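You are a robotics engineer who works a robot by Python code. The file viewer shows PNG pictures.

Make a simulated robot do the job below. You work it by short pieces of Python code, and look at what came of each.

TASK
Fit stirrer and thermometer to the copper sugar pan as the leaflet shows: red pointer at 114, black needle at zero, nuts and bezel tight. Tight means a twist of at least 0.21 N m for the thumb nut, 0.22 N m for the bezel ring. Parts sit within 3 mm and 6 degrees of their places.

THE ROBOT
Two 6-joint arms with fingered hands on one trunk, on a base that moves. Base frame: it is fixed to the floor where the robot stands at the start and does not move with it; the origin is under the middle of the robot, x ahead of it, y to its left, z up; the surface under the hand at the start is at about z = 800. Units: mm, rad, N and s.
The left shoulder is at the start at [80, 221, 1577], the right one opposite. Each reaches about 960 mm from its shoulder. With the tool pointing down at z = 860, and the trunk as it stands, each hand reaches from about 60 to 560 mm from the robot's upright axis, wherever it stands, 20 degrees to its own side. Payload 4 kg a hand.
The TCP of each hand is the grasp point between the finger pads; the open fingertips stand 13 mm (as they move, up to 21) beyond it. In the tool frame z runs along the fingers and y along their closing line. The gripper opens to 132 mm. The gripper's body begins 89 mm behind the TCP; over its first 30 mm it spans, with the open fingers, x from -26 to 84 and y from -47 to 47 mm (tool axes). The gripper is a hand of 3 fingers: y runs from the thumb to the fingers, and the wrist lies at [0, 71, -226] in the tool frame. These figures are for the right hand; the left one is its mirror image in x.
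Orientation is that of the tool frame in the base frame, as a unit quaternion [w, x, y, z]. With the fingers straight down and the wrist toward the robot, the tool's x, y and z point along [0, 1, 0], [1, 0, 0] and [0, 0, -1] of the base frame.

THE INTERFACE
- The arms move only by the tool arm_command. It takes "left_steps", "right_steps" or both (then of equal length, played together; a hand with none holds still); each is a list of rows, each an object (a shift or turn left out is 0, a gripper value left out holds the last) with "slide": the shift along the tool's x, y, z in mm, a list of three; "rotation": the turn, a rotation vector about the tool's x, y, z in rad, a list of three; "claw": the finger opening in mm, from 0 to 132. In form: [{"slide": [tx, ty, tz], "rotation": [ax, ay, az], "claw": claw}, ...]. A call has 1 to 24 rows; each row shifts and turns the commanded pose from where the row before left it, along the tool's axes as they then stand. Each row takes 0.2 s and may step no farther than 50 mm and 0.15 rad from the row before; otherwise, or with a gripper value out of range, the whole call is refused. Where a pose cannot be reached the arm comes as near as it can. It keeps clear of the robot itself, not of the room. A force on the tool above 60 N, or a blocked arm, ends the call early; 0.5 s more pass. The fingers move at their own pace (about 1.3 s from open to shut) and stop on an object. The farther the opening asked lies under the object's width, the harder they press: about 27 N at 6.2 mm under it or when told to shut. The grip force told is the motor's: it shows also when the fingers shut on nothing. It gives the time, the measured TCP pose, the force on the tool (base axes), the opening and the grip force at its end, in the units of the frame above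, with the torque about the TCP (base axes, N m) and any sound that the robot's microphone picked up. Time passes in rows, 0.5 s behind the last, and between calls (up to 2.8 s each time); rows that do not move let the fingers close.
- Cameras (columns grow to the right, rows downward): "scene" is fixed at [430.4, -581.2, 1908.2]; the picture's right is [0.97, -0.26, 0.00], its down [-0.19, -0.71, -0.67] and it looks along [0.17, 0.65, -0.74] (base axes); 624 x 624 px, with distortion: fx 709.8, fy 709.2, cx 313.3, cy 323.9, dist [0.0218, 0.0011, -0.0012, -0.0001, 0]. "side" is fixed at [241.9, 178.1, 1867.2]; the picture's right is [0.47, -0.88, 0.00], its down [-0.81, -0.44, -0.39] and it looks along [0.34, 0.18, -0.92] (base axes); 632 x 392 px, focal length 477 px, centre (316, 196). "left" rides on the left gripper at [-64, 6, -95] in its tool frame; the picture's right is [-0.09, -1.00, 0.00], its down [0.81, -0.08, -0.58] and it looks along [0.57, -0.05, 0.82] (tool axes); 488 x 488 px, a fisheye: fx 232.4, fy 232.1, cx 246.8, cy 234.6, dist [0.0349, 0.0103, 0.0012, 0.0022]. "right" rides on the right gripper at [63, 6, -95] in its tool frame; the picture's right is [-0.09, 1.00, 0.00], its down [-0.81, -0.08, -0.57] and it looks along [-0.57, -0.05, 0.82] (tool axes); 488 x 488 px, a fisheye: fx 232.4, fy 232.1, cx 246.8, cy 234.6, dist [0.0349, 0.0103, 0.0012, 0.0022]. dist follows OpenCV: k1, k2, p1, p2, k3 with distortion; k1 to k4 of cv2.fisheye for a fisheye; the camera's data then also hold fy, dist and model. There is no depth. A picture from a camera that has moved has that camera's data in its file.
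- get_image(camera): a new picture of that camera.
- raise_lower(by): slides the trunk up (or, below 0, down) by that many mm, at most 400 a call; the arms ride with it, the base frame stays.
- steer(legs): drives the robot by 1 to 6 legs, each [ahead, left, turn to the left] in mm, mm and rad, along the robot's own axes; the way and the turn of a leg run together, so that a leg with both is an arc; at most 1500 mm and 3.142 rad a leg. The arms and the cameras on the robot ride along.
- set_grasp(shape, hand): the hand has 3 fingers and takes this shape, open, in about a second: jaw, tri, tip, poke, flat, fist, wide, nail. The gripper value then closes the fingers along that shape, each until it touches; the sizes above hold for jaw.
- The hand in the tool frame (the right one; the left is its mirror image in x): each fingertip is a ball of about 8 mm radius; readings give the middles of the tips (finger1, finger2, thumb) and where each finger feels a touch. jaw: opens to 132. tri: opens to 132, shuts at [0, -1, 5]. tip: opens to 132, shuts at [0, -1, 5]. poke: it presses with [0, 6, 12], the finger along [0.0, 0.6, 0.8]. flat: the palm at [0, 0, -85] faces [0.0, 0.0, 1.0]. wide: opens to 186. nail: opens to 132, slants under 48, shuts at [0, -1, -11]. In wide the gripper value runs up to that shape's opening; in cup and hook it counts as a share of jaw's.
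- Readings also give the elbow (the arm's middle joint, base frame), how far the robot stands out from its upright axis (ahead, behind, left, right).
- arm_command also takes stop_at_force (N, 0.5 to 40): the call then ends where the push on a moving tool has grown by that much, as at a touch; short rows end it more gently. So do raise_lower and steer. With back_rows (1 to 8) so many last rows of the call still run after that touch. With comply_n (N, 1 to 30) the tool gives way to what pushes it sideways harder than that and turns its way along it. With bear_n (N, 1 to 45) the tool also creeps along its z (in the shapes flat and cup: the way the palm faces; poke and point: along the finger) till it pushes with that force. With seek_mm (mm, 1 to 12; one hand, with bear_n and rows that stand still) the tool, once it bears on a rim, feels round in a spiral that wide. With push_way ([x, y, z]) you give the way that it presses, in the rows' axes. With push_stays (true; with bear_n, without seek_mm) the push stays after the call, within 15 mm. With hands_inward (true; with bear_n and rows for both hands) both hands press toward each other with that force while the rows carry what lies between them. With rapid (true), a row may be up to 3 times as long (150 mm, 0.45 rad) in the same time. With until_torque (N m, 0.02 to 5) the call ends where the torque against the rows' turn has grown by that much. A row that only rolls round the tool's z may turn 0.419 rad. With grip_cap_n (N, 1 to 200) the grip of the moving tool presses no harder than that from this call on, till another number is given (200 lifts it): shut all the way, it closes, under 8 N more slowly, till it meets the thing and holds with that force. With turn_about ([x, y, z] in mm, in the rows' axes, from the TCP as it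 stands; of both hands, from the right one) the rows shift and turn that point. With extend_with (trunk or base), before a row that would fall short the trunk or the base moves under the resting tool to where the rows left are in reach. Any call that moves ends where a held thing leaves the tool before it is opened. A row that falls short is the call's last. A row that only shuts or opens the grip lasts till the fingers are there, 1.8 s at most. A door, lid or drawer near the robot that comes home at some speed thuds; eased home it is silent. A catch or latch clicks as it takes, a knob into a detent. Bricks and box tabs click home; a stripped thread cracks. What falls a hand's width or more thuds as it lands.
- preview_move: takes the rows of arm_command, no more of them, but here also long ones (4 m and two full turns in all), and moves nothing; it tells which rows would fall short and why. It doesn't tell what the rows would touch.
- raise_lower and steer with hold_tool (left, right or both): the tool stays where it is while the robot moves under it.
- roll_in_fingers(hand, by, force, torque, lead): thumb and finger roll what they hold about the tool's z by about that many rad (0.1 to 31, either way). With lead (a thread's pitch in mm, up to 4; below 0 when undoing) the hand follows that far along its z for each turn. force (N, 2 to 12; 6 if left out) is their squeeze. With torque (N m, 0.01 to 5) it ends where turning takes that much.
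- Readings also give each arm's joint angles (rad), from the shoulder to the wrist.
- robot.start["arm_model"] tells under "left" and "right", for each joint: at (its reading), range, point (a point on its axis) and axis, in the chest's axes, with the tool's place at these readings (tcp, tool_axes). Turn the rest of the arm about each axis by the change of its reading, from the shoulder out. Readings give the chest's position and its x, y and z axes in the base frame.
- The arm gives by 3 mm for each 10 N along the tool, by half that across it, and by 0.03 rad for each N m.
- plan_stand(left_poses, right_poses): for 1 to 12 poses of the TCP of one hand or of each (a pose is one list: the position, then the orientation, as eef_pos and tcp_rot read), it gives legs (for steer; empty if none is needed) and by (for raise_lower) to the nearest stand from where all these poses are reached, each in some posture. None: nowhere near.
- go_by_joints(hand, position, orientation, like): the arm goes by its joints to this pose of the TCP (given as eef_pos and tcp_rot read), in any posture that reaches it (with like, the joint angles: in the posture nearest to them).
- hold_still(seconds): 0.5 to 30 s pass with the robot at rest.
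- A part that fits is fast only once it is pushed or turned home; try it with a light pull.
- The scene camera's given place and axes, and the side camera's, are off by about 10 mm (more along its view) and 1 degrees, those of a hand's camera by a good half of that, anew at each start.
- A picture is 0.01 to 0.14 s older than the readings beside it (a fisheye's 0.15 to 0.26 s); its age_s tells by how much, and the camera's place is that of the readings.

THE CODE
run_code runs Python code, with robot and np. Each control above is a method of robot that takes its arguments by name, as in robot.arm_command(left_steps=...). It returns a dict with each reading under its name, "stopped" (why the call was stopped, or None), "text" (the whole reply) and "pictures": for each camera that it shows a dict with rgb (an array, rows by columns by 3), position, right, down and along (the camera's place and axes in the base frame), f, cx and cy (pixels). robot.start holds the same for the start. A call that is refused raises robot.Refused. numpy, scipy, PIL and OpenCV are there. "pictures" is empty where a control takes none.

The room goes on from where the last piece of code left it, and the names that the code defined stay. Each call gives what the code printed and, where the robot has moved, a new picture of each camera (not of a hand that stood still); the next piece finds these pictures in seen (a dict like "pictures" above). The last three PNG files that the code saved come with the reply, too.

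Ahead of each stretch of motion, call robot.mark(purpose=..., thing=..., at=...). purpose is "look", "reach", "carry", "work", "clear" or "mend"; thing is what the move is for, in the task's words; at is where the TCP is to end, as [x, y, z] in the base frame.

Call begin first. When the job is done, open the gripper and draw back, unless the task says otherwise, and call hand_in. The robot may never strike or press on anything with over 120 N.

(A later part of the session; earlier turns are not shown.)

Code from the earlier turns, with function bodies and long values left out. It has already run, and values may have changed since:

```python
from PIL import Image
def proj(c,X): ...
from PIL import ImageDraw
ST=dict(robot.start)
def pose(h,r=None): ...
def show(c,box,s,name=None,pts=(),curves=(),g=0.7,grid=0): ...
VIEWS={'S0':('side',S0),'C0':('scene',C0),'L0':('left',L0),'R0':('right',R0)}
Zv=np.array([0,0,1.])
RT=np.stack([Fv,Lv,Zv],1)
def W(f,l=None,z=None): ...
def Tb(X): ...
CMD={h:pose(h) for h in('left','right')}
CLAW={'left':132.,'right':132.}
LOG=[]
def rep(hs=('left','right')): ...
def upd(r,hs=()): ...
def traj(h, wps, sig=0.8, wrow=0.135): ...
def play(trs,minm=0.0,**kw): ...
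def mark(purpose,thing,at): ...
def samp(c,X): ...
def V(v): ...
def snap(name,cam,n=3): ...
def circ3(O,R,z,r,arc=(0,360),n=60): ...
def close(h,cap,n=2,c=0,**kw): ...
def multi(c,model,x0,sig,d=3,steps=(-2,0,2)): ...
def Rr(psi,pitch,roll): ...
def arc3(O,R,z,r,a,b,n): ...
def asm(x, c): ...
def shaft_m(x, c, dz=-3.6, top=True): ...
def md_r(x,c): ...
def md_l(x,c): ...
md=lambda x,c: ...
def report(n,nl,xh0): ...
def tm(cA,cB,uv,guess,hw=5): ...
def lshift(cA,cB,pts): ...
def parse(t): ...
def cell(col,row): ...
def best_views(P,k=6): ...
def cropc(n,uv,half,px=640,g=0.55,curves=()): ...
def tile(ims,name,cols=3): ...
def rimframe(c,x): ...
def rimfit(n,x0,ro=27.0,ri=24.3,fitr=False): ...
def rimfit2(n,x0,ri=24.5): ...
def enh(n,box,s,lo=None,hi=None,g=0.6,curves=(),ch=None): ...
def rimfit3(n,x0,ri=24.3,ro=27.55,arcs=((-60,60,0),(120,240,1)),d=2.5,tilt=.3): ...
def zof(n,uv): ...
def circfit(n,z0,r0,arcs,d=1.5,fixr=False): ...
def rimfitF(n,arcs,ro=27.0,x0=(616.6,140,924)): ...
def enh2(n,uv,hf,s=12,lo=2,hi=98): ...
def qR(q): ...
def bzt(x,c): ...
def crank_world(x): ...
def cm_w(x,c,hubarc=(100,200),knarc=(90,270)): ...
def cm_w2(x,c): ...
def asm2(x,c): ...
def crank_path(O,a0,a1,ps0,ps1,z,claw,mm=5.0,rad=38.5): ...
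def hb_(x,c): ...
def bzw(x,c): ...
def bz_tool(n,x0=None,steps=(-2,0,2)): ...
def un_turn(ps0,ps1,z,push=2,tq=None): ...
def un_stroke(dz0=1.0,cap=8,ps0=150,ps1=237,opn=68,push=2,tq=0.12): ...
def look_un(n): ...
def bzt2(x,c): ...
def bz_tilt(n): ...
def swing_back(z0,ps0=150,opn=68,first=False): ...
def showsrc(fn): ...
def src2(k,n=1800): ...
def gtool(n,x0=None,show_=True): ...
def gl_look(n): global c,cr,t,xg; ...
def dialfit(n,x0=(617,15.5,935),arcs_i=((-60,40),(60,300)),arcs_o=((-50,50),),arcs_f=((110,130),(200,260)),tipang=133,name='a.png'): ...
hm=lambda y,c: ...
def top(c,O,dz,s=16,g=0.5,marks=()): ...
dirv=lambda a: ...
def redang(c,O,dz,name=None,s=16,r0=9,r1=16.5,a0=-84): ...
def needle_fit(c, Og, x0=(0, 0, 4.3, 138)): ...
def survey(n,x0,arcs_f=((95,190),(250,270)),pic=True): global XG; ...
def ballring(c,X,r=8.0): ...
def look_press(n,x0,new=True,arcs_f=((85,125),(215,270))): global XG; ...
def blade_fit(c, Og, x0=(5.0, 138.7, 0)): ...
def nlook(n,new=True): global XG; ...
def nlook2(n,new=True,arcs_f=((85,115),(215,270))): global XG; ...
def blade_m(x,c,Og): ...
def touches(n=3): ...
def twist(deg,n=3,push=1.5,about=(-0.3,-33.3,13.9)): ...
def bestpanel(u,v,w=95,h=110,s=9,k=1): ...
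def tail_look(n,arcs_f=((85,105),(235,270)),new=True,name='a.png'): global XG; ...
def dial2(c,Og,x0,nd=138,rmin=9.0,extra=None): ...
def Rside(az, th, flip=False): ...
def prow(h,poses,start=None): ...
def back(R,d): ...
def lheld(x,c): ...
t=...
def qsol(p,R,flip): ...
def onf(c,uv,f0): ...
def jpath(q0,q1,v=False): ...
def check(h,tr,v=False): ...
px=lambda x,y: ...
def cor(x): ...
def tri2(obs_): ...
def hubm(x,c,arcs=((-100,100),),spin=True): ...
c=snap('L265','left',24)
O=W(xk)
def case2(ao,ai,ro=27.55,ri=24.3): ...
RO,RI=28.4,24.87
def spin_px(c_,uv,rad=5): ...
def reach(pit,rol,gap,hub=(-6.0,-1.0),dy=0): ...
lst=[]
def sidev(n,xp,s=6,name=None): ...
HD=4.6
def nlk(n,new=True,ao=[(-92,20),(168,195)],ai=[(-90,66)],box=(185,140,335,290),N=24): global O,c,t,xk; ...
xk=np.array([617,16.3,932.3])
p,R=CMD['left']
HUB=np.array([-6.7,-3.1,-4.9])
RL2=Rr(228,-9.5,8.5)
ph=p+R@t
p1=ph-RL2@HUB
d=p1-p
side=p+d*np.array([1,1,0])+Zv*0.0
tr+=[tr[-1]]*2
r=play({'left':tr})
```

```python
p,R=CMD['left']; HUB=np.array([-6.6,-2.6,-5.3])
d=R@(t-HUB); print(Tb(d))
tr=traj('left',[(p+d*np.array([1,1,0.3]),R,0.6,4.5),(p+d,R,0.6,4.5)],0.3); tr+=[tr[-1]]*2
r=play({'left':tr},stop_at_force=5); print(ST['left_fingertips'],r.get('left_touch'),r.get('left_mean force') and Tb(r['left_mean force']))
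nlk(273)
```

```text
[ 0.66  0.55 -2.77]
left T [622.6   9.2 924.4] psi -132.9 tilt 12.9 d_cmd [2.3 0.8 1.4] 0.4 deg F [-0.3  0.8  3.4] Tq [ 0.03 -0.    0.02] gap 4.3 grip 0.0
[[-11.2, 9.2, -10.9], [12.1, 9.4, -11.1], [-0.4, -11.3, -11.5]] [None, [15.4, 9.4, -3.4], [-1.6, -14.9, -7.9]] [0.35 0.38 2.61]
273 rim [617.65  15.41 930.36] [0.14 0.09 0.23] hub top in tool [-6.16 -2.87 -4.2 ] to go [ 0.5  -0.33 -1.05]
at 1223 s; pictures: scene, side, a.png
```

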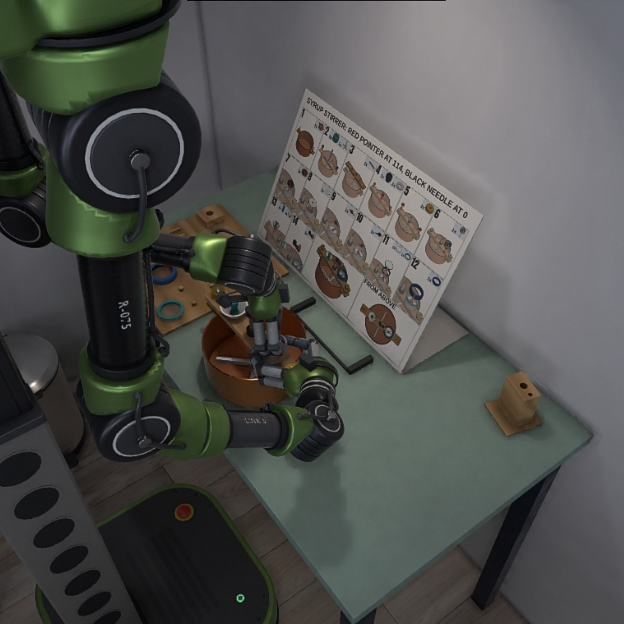

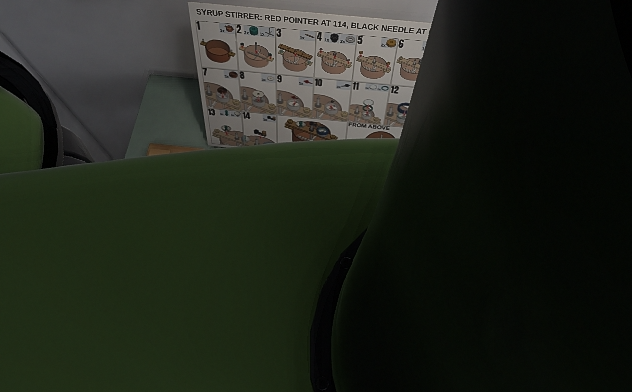

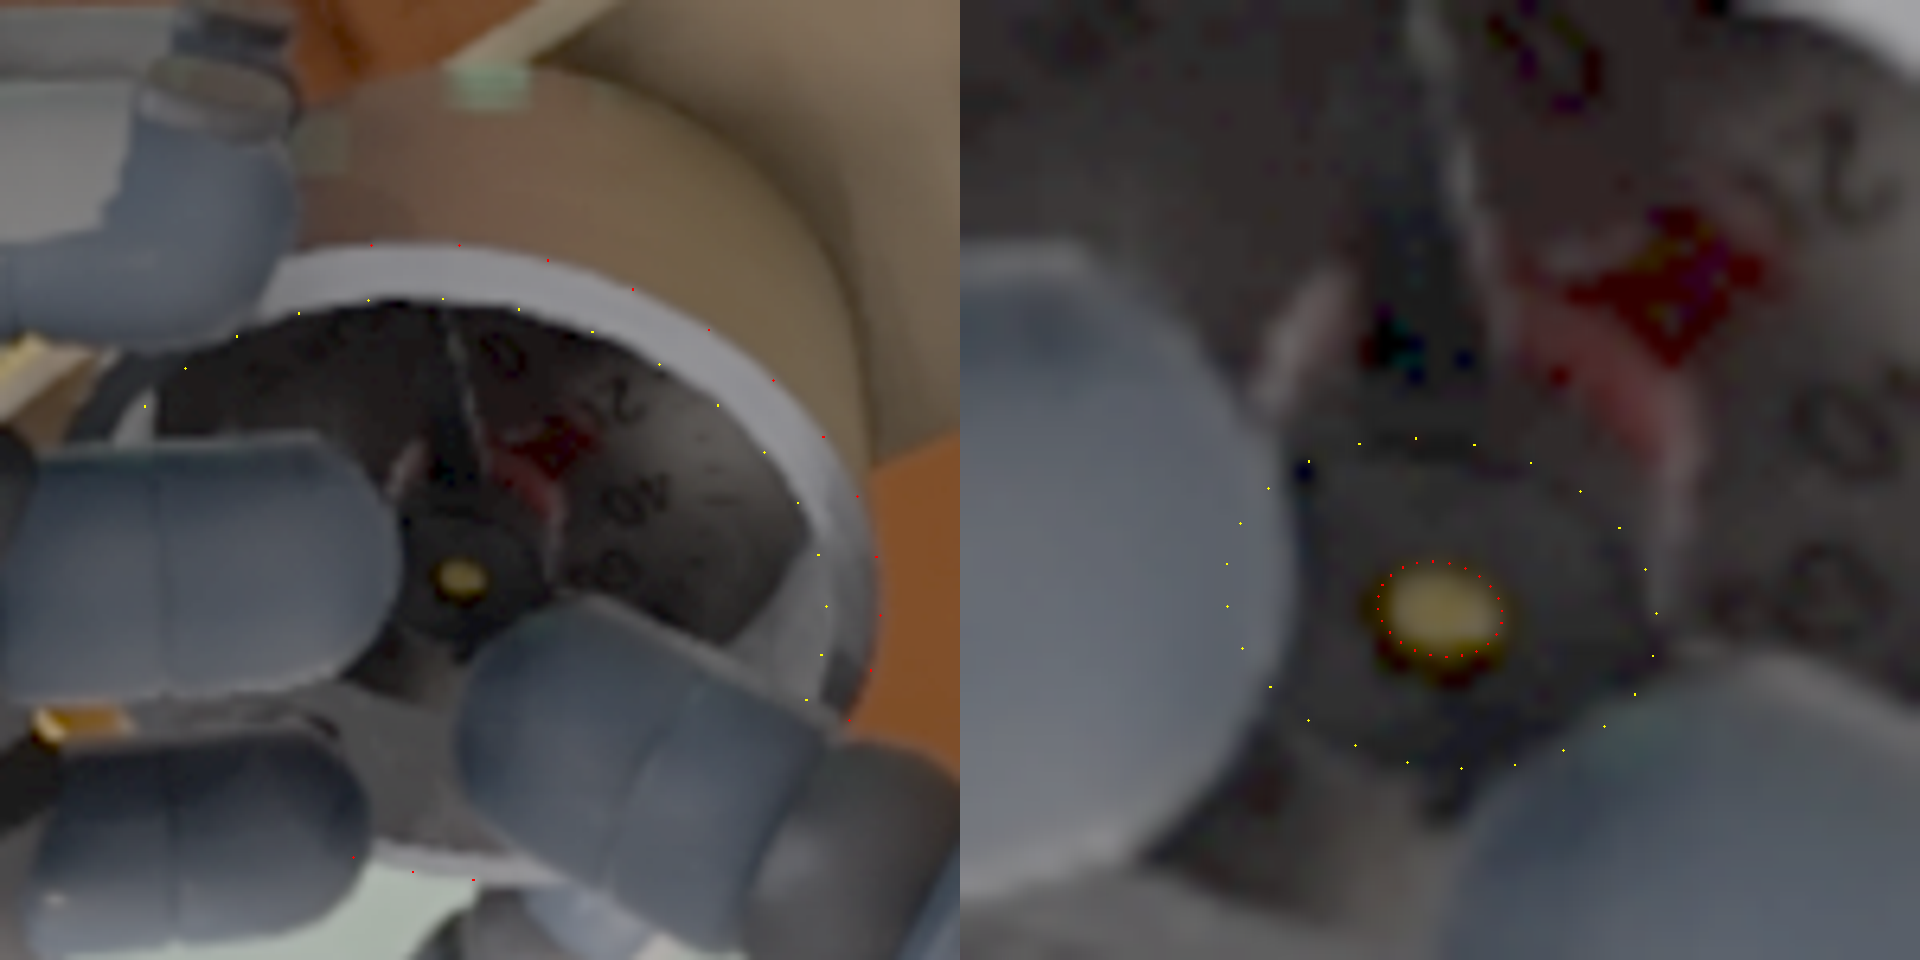

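```python
p,R=CMD['left']; RL3=Rr(228,-7.8,10); ph=p+R@t
p1=ph-RL3@t-Zv*0.7
tr=traj('left',[(p1,RL3,0.5,4.5)],0.3,0.015); tr+=[tr[-1]]*2
r=play({'left':tr}); print(ST['left_fingertips'],r.get('left_touch'),r.get('left_mean force') and Tb(r['left_mean force']))
nlk(274)
up=Zv@c['tool'][1]; print('finger nail under hub top',-(np.array([-7.3,t[1]+0.7+5.9,-2.7])-(t+[0.5,0.7,0]))@up)
```

```text
left T [622.7   8.8 924.7] psi -132.7 tilt 13.2 d_cmd [2.3 0.4 2.3] 0.5 deg F [-0.7  0.6  5.4] Tq [0.03 0.12 0.  ] gap 4.4 grip 0.0
[[-11.3, 9.9, -10.8], [12.1, 9.4, -11.1], [0.4, -11.6, -12.0]] [[-12.4, 22.2, -5.6], None, [-1.4, -21.9, -10.5]] [ 0.19 -0.16  4.92]
274 rim [617.38  15.93 929.94] [0.13 0.08 0.21] hub top in tool [-6.65 -3.04 -4.59] to go [ 0.28  0.2  -0.76]
finger nail under hub top 1.2459899439825273
at 1225 s; pictures: scene, side, a.png
```

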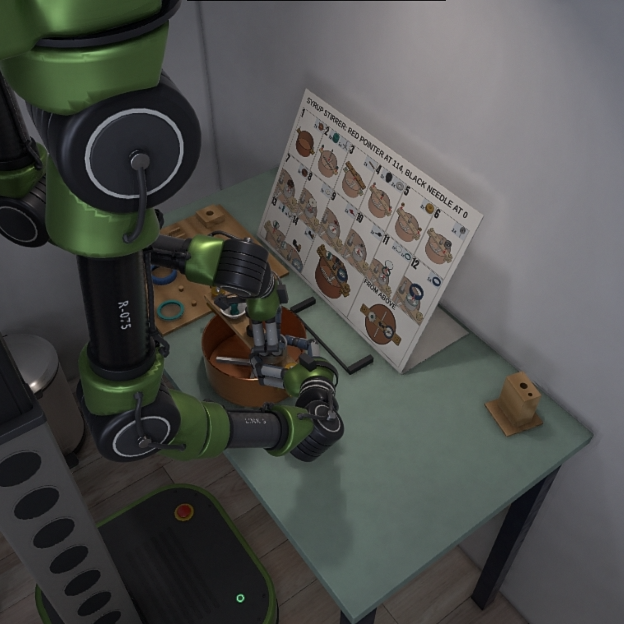

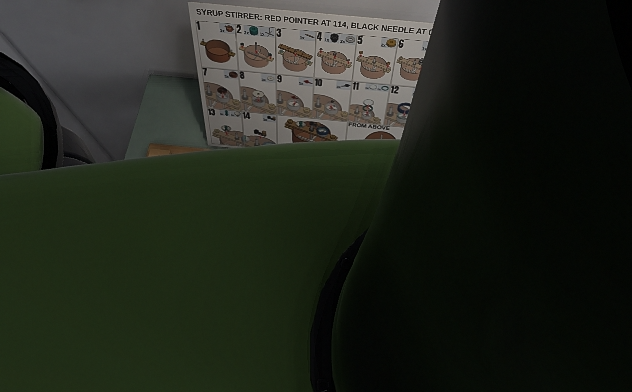

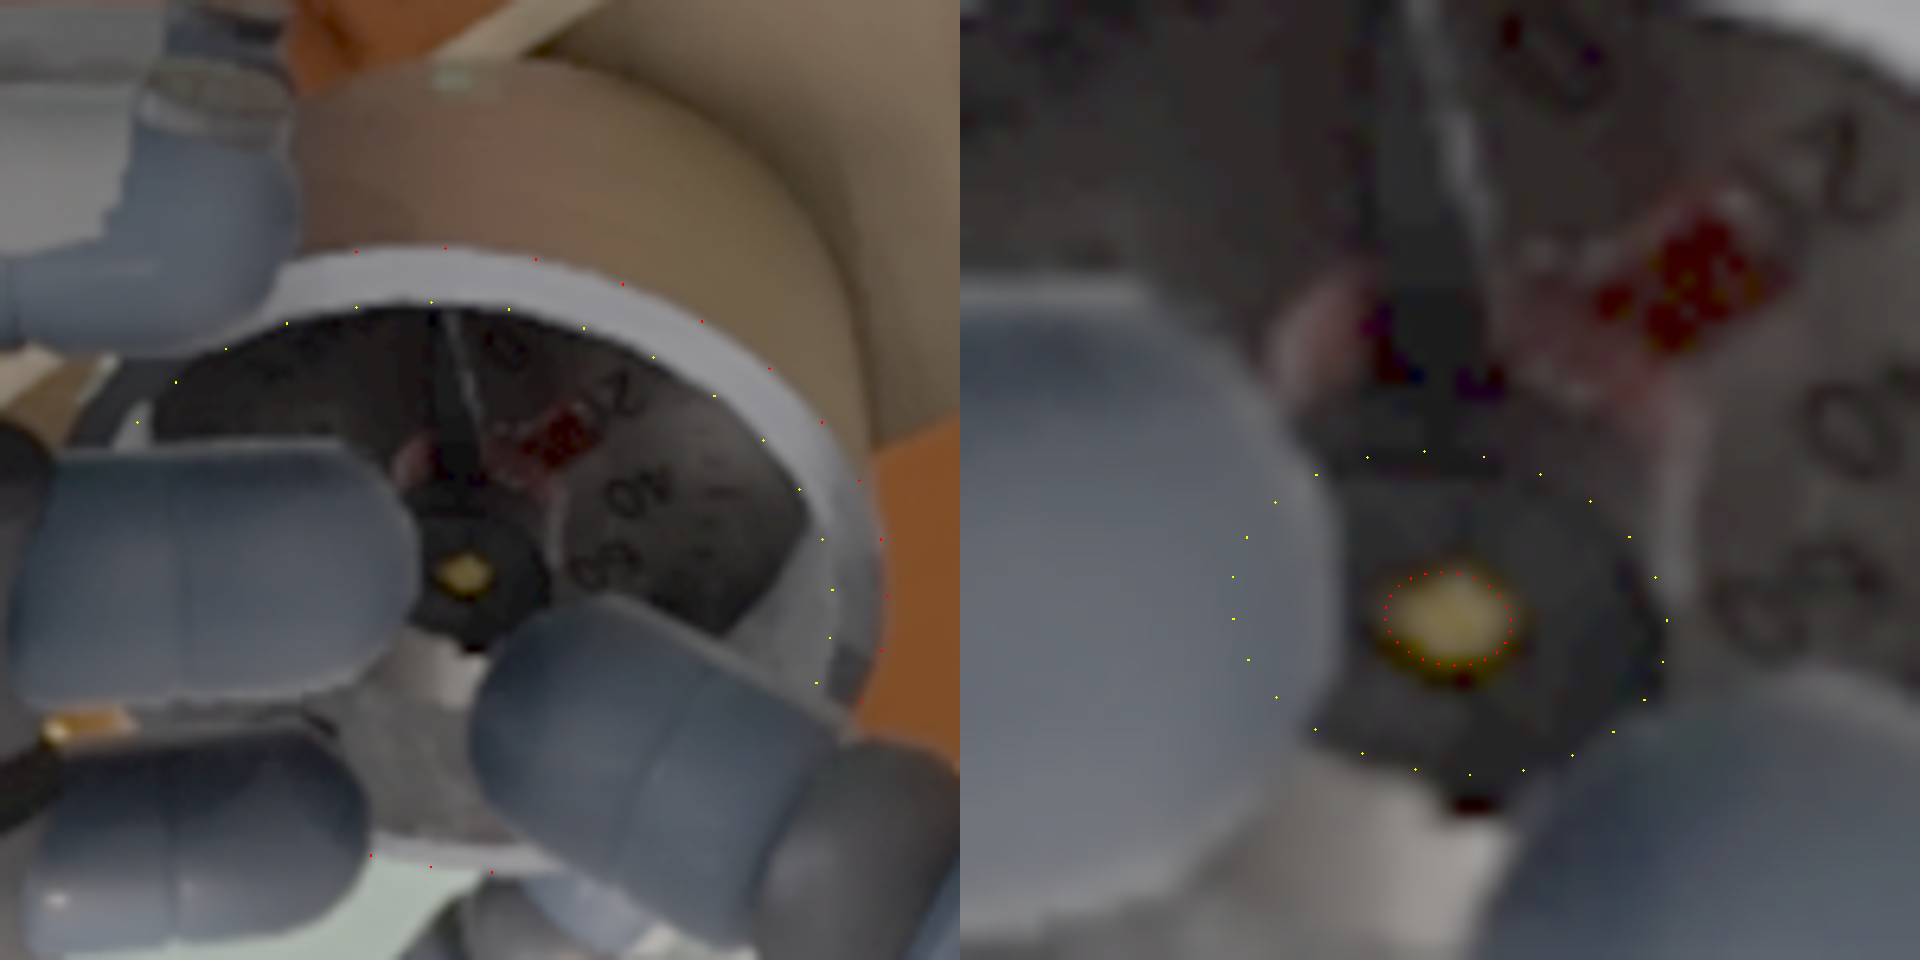

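```python
r=close('left',8,n=3); print(Tb(r['left_mean force']))
nlk(275)
up=Zv@c['tool'][1]; print('finger nail under hub top',-(np.array([-7.3,t[1]+0.7+5.9,-2.7])-(t+[0.5,0.7,0]))@up)
```

```text
left T [623.    8.9 924.6] psi -132.9 tilt 13.2 d_cmd [2.5 0.5 2.2] 0.6 deg F [ 1.2 -0.   4.4] Tq [-0.01  0.12 -0.01] gap 1.9 grip 8.0
[[-11.3, 9.9, -10.8], [12.3, 4.7, -12.4], [0.2, -9.4, -11.8]] [[-9.8, 14.5, -4.6], None, [-4.4, -7.1, -3.3]]
[0.2  0.09 5.63]
275 rim [616.83  15.74 930.06] [0.15 0.09 0.26] hub top in tool [-6.92 -2.51 -4.7 ] to go [-0.27  0.01 -0.63]
finger nail under hub top 1.3028822686591048
at 1226 s; pictures: scene, side, a.png
```

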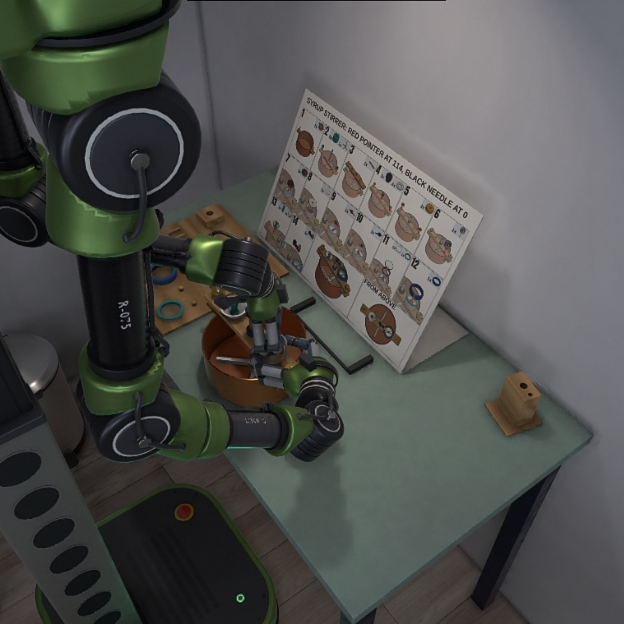

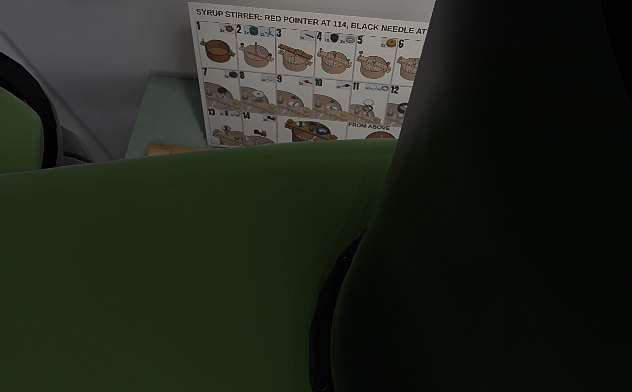

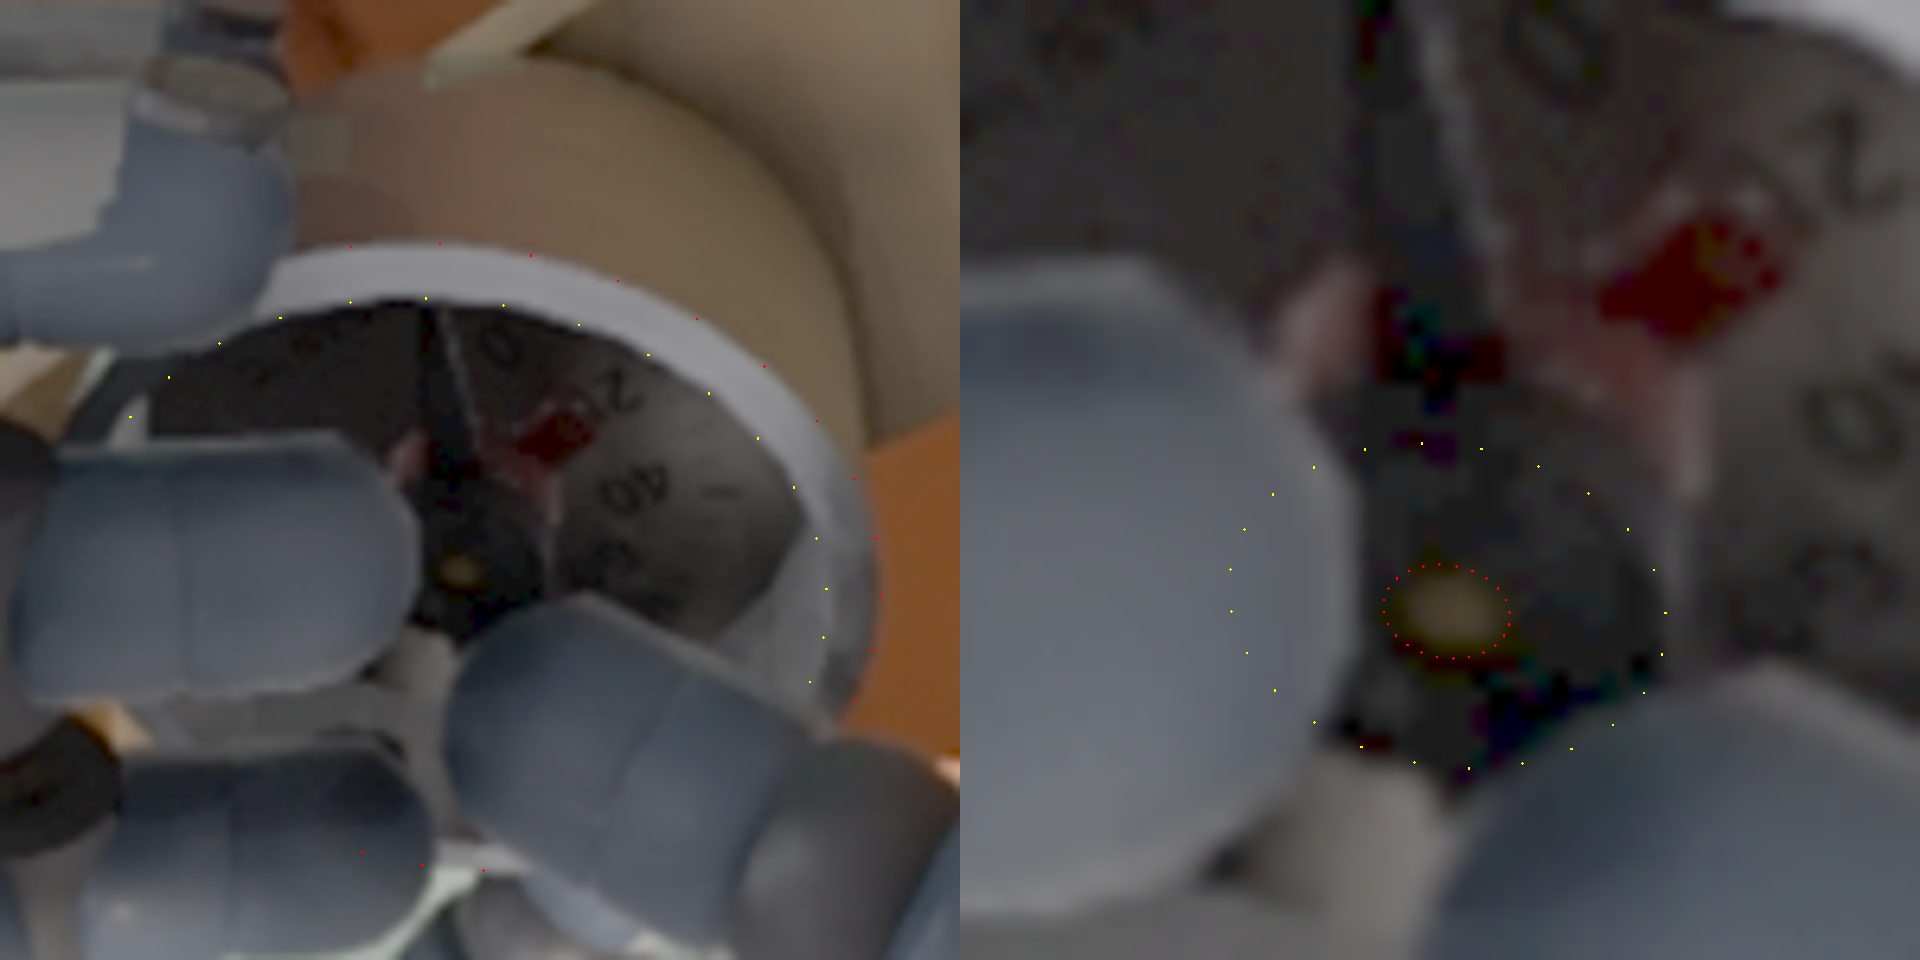

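```python
r=close('left',16,n=3); print(Tb(r['left_mean force']))
nlk(276)
up=Zv@c['tool'][1]; print('finger nail under hub top',-(np.array([-7.3,t[1]+0.7+5.9,-2.7])-(t+[0.5,0.7,0]))@up)
```

```text
left T [623.1   9.5 924.9] psi -132.9 tilt 13.1 d_cmd [2.7 1.1 2.5] 0.7 deg F [2.2 0.9 4.3] Tq [-0.09  0.19 -0.04] gap 1.2 grip 15.7
[[-11.6, 10.1, -11.3], [11.3, 1.1, -15.1], [0.2, -9.4, -11.8]] [[-9.6, 14.1, -5.8], None, [-4.8, -7.0, -2.9]]
[1.41 1.   4.76]
276 rim [616.19  15.76 930.99] [0.17 0.11 0.31] hub top in tool [-7.25 -1.98 -5.63] to go [-0.91  0.04  0.29]
finger nail under hub top 2.1536212694021333
at 1227 s; pictures: scene, side, a.png
```

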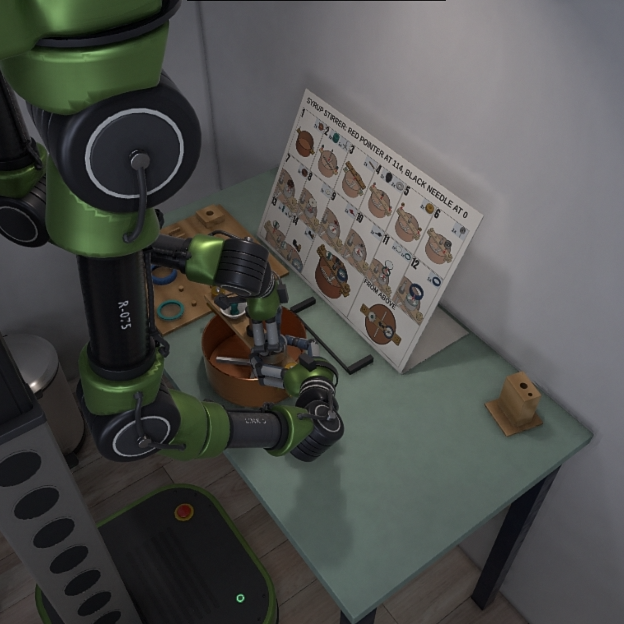

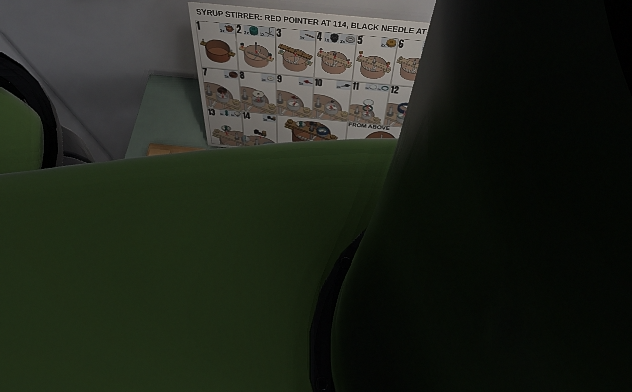

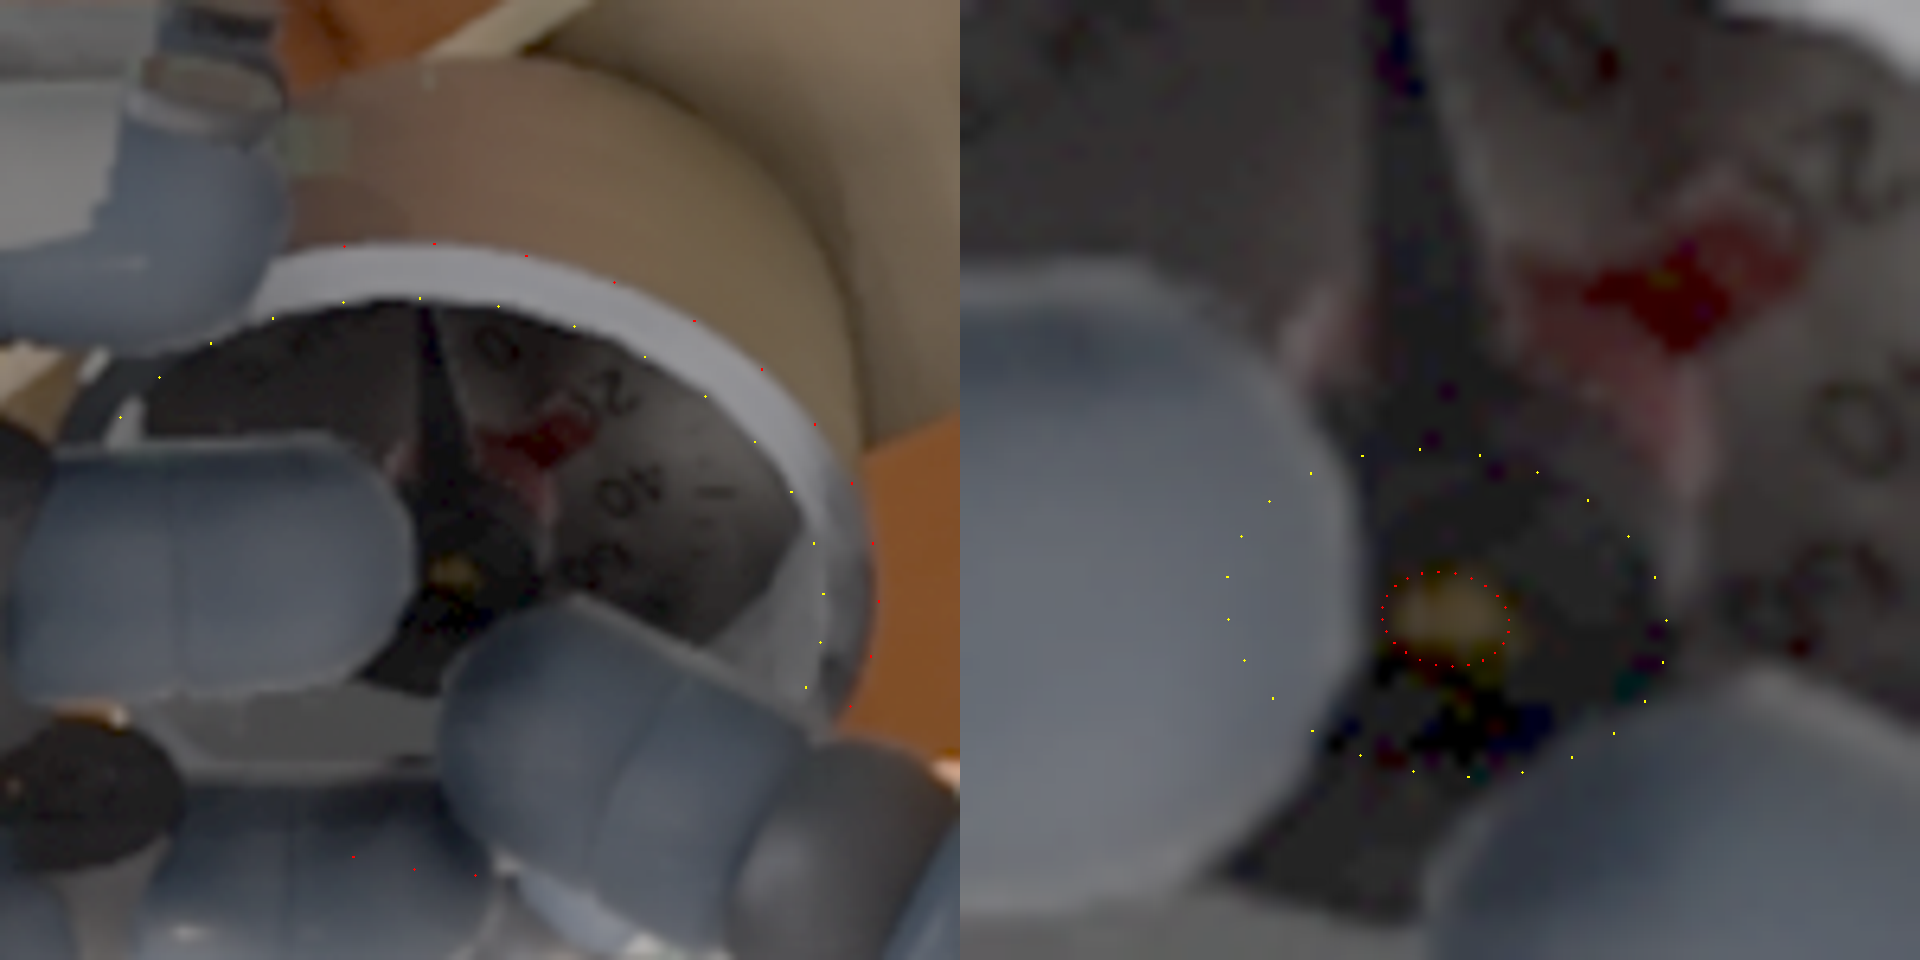

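```python
PIN_AT=(CMD['left'][0].copy(),CMD['left'][1].copy())
mark('mend','black needle',CMD['left'][0]+Zv*6)
def pull(n,step=1.0,fmax=12,dxy=(0,0)):
    fmin=99
    for k in range(n):
        p,R=CMD['left']; d=W(dxy[0],dxy[1],step) if k==0 else Zv*step
        r=upd(robot.arm_command(left_steps=[{'slide':[float(x) for x in d@R]},{},{}])); CMD['left']=(p+d,R)
        F=Tb(r.get('left_mean force',r['left_wrist_force']))
        print('%.1f'%((CMD['left'][0]-PIN_AT[0])[2]),'z',round(pose('left')[0][2],1),'F',F.round(1),Tb(r['left_wrist_force']).round(1),'right',Tb(r['right_wrist_force']).round(1),'gap',r['left_finger_gap'],r['left_grip_force'],r.get('left_touch'),r.get('heard'))
        if r.get('stopped') or r.get('heard') or r['left_finger_gap']<0.2 or F[2]<-fmax or (fmin<-2.5 and F[2]>fmin+1.8): break
        fmin=min(fmin,F[2])
    return r
r=pull(6,1.3,10,(-0.2,-0.15))
nlk(277,ao=[(-92,20)])
```

```text
1.3 z 925.0 F [3.2 2.2 1.9] [3.  2.3 2.1] right [-2.2 -2.   4.5] gap 1.2 15.8 [[-9.4, 11.9, -4.7], None, [-5.2, -6.9, -3.1]] None
extra {'heard': 'pop'}
2.6 z 925.4 F [2.6 1.8 0.7] [ 2.9  2.2 -0.1] right [-0.8 -0.2  2.9] gap 1.1 15.7 [[-6.4, 5.2, -3.8], None, [-5.1, -6.9, -3.5]] pop
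277 rim [615.76  15.68 933.52] [0.18 0.13 0.37] hub top in tool [-7.47 -1.88 -5.58] to go [-1.14  0.1   0.22]
at 1228 s; pictures: scene, side, a.png
```

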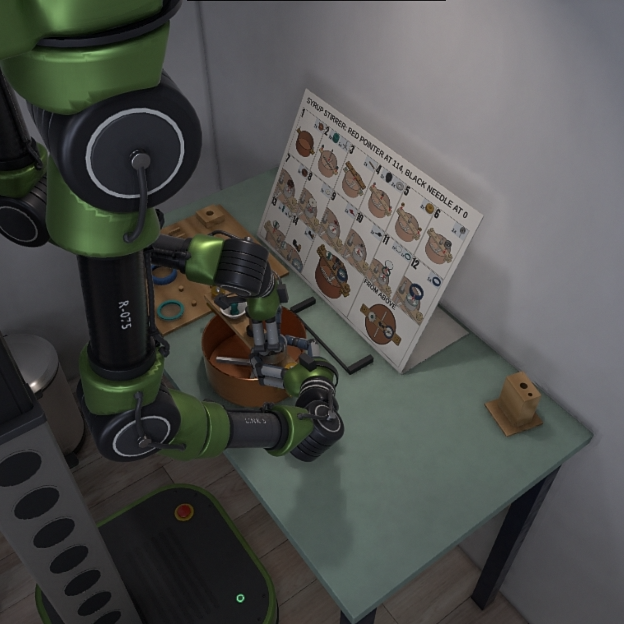

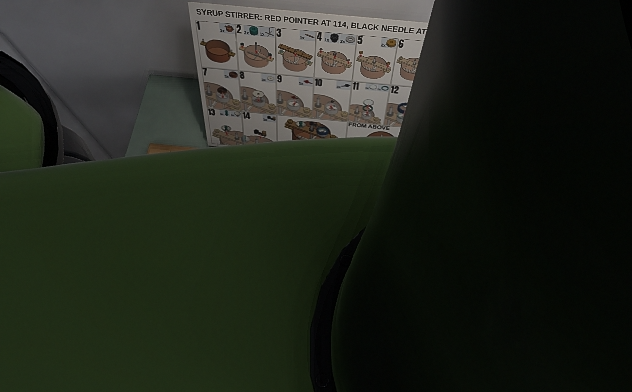

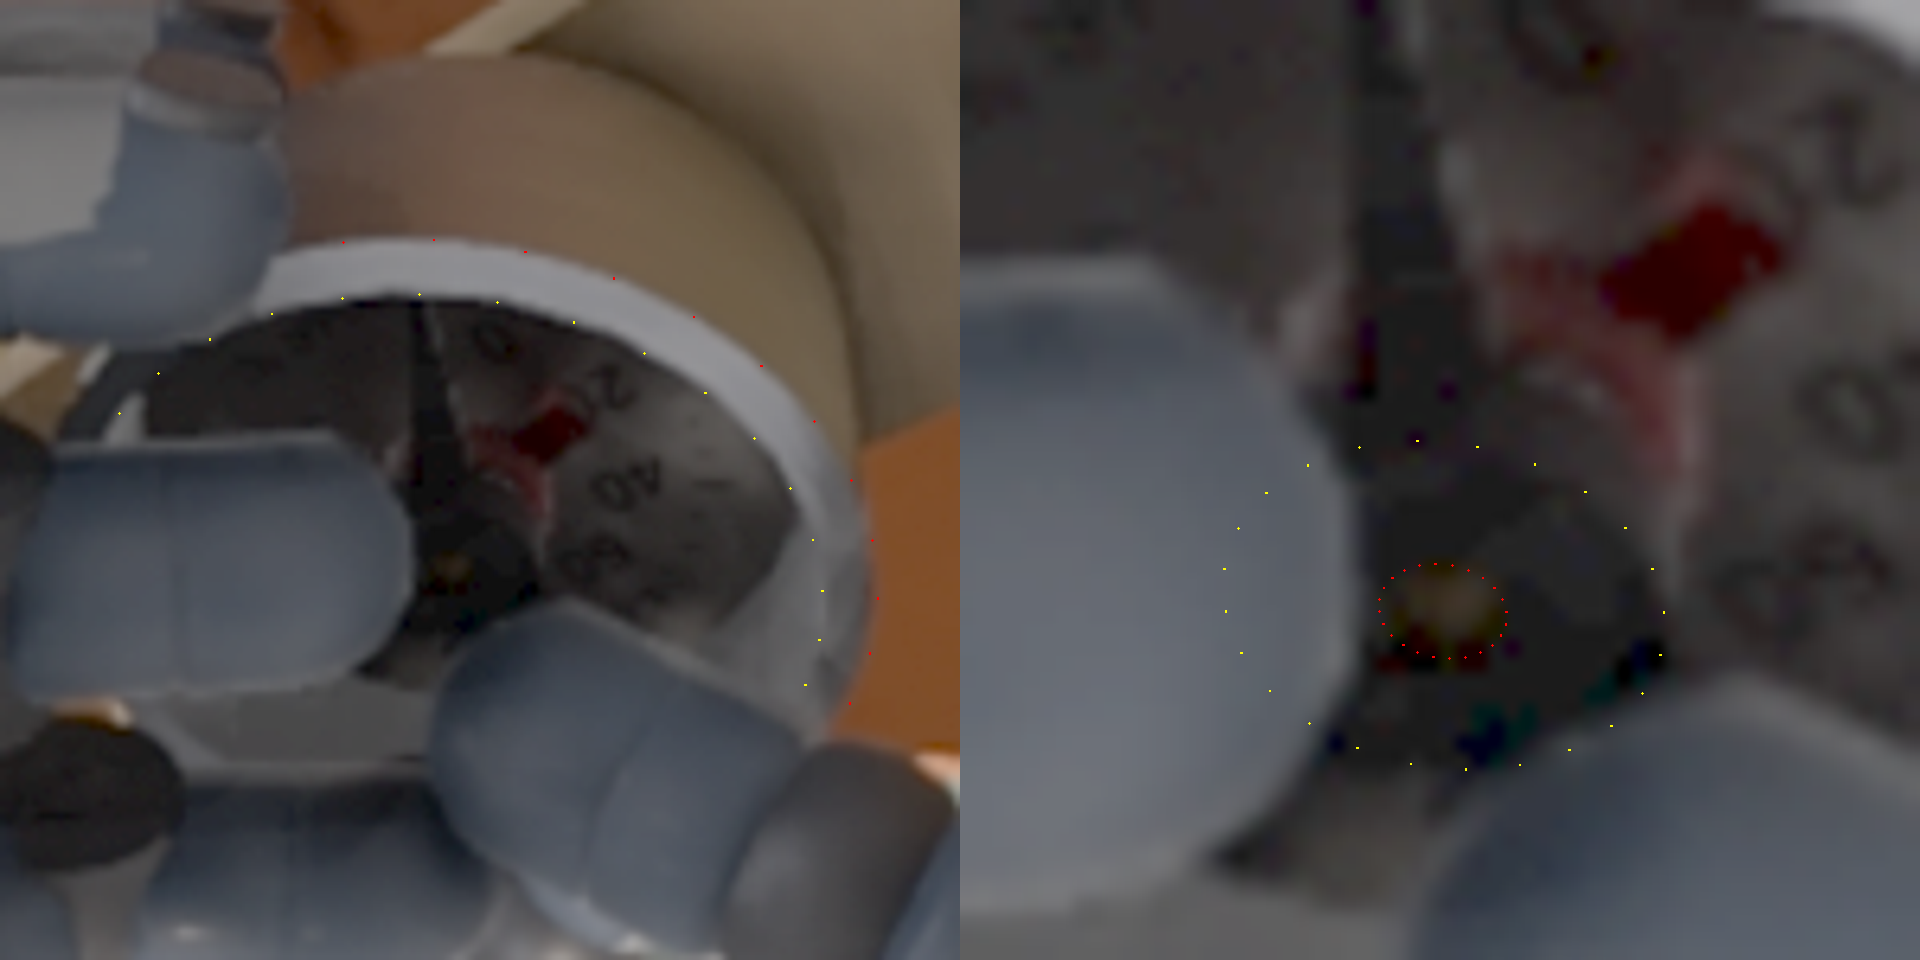

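```python
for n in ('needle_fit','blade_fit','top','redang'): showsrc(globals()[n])
for n in ('L262','L264','L265'):
    c_=V(n); far=n!='L265'
    s,x,sd,cv=multi(c_,case2([(-175,20),(70,180)] if far else [(-92,20),(168,195)],[(-90,66)],RO,RI),[621,16,930.5],[2,2,2],d=3,steps=(-1.5,0,1.5)); Og=W(x)+Zv*2.1
    x_,cost,mask=dial2(c_,Og,[0,0,18.5,0],nd=147); xn,sd,cvn=needle_fit(c_,Og,(0,0,6.7,147))
    print(n,'dial',x_.round(2),round(cost,2),'needle',xn.round(2),sd.round(2),'error',round(xn[3]-133-x_[3],1))
    if n=='L264': im=[top(c_,Og,x_[2],g=0.5,marks=(133+x_[3],-83.7+x_[3])),top(c_,Og,xn[2]+3.1,g=0.5,marks=(133+x_[3],xn[3]))]
tile(im,'a.png',2)
```

```text
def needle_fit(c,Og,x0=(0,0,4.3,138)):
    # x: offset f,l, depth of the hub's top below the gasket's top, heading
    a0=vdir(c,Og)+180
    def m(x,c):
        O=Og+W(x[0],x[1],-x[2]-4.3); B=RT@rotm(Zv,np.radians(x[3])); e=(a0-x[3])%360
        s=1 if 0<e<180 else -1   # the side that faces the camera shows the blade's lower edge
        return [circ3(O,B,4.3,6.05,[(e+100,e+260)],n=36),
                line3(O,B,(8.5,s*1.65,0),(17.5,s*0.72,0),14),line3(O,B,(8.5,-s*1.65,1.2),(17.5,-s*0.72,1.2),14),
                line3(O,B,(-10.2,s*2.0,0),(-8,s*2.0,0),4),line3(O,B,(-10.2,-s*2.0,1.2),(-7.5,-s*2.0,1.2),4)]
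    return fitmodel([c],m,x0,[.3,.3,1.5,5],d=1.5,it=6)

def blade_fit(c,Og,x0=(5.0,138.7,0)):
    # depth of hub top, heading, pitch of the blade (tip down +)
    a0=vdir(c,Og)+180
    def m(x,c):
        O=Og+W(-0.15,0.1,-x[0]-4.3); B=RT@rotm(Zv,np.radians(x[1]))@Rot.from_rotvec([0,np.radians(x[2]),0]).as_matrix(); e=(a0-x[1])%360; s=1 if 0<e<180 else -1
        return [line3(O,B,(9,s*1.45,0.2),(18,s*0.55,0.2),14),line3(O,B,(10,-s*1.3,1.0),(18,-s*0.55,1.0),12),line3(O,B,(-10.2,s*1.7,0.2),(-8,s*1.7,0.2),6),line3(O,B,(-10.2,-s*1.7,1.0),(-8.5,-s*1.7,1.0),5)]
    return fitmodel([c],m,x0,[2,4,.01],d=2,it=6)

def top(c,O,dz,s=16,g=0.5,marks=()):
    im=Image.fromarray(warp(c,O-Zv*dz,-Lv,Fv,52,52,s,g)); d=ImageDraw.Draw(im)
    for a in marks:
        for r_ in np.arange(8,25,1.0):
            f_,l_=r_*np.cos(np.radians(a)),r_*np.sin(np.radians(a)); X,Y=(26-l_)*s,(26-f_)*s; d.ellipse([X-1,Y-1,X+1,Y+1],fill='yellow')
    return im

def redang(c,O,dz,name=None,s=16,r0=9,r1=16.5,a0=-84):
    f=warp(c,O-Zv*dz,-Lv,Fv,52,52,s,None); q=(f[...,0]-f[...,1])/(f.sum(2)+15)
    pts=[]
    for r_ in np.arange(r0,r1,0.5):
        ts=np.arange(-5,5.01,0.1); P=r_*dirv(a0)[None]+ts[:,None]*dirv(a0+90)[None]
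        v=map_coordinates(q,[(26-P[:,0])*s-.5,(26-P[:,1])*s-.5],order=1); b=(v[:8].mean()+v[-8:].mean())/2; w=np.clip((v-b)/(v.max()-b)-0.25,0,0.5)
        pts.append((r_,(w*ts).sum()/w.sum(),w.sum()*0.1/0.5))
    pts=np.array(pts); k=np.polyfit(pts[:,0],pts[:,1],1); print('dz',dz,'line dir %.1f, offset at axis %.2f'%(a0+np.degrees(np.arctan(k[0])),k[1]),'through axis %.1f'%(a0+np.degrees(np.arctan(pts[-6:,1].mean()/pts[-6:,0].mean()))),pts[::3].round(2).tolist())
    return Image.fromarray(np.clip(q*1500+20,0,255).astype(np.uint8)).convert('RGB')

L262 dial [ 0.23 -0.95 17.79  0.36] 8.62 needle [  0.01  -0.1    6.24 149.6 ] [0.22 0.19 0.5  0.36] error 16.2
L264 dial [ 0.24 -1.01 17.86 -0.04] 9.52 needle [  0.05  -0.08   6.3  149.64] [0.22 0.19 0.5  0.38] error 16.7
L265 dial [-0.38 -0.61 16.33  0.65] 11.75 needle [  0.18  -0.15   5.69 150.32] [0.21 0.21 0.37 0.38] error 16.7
at 1228 s; pictures: a.png
```

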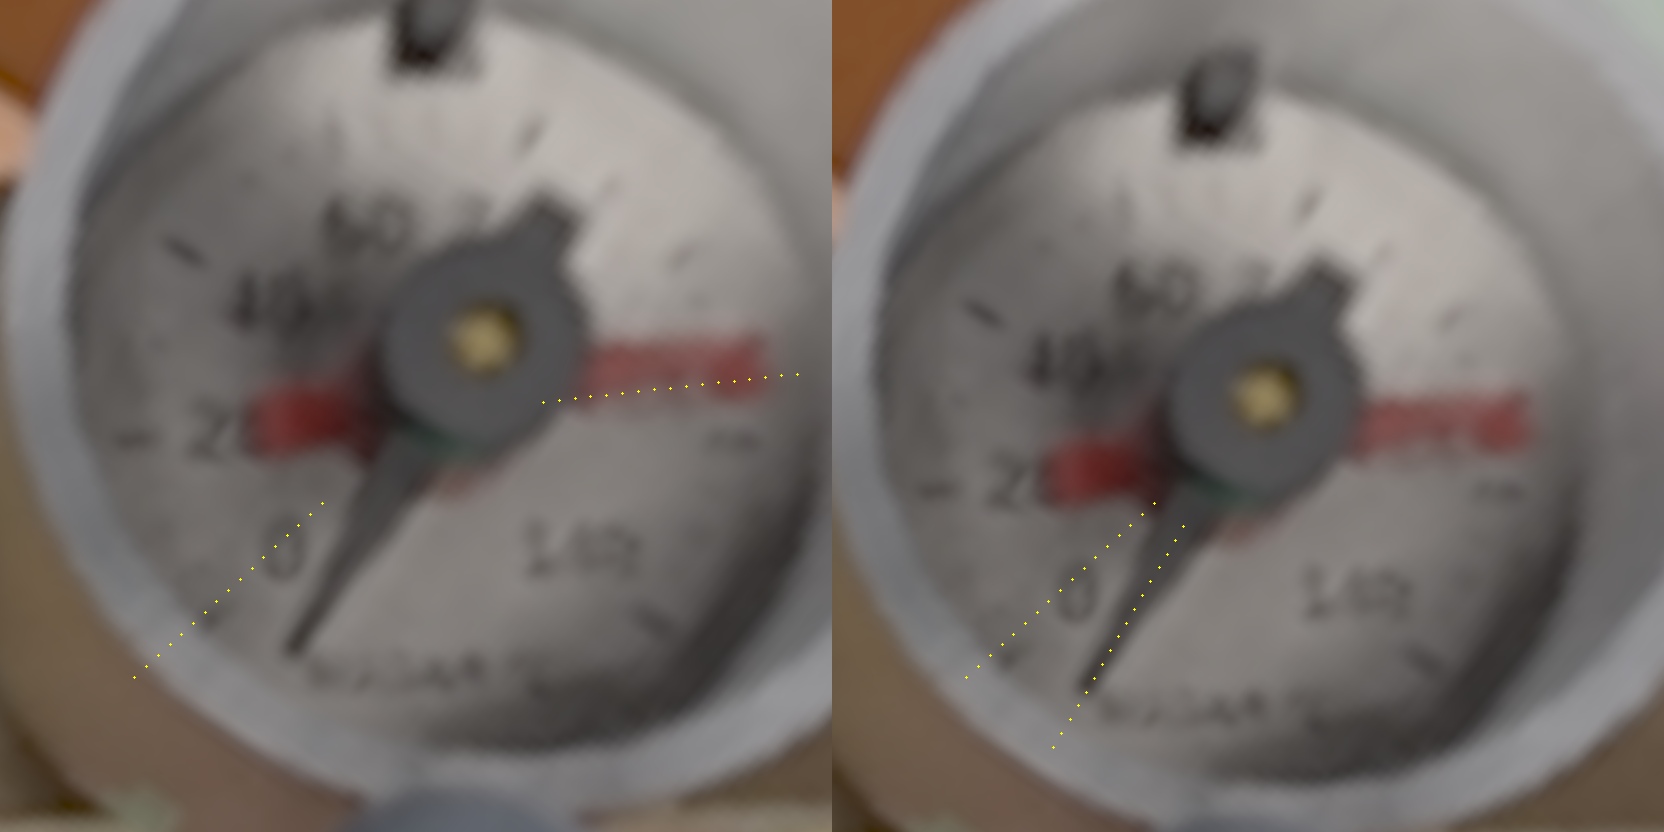

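```python
p,R=CMD['left']; d=W(0.2,0.15,0.9)
r=upd(robot.arm_command(left_steps=[{'claw':0},{'slide':[float(x) for x in d@R]},{},{}],grip_cap_n=8)); CMD['left']=(p+d,R); rep(('left',)); print(ST['left_fingertips'],r.get('left_touch'),Tb(r['left_mean force']),r.get('heard'))
nlk(278,ao=[(-92,20)])
```

```text
left T [622.4   8.7 926.8] psi -132.9 tilt 12.9 d_cmd [1.9 0.3 0.9] 0.3 deg F [-0.8  0.7 -1.2] Tq [ 0.01 -0.03 -0.01] gap 0.6 grip 3.9
[[-11.8, 9.4, -11.6], [12.0, 4.9, -14.3], [-0.2, -10.0, -12.2]] [[-7.3, 3.5, -4.0], None, [-5.5, -8.5, -2.7]] [1.58 1.4  0.5 ] None
278 rim [616.73  16.02 932.28] [0.22 0.13 0.4 ] hub top in tool [-7.4  -2.82 -3.51] to go [-0.37  0.29 -1.92]
at 1229 s; pictures: scene, side, a.png
```

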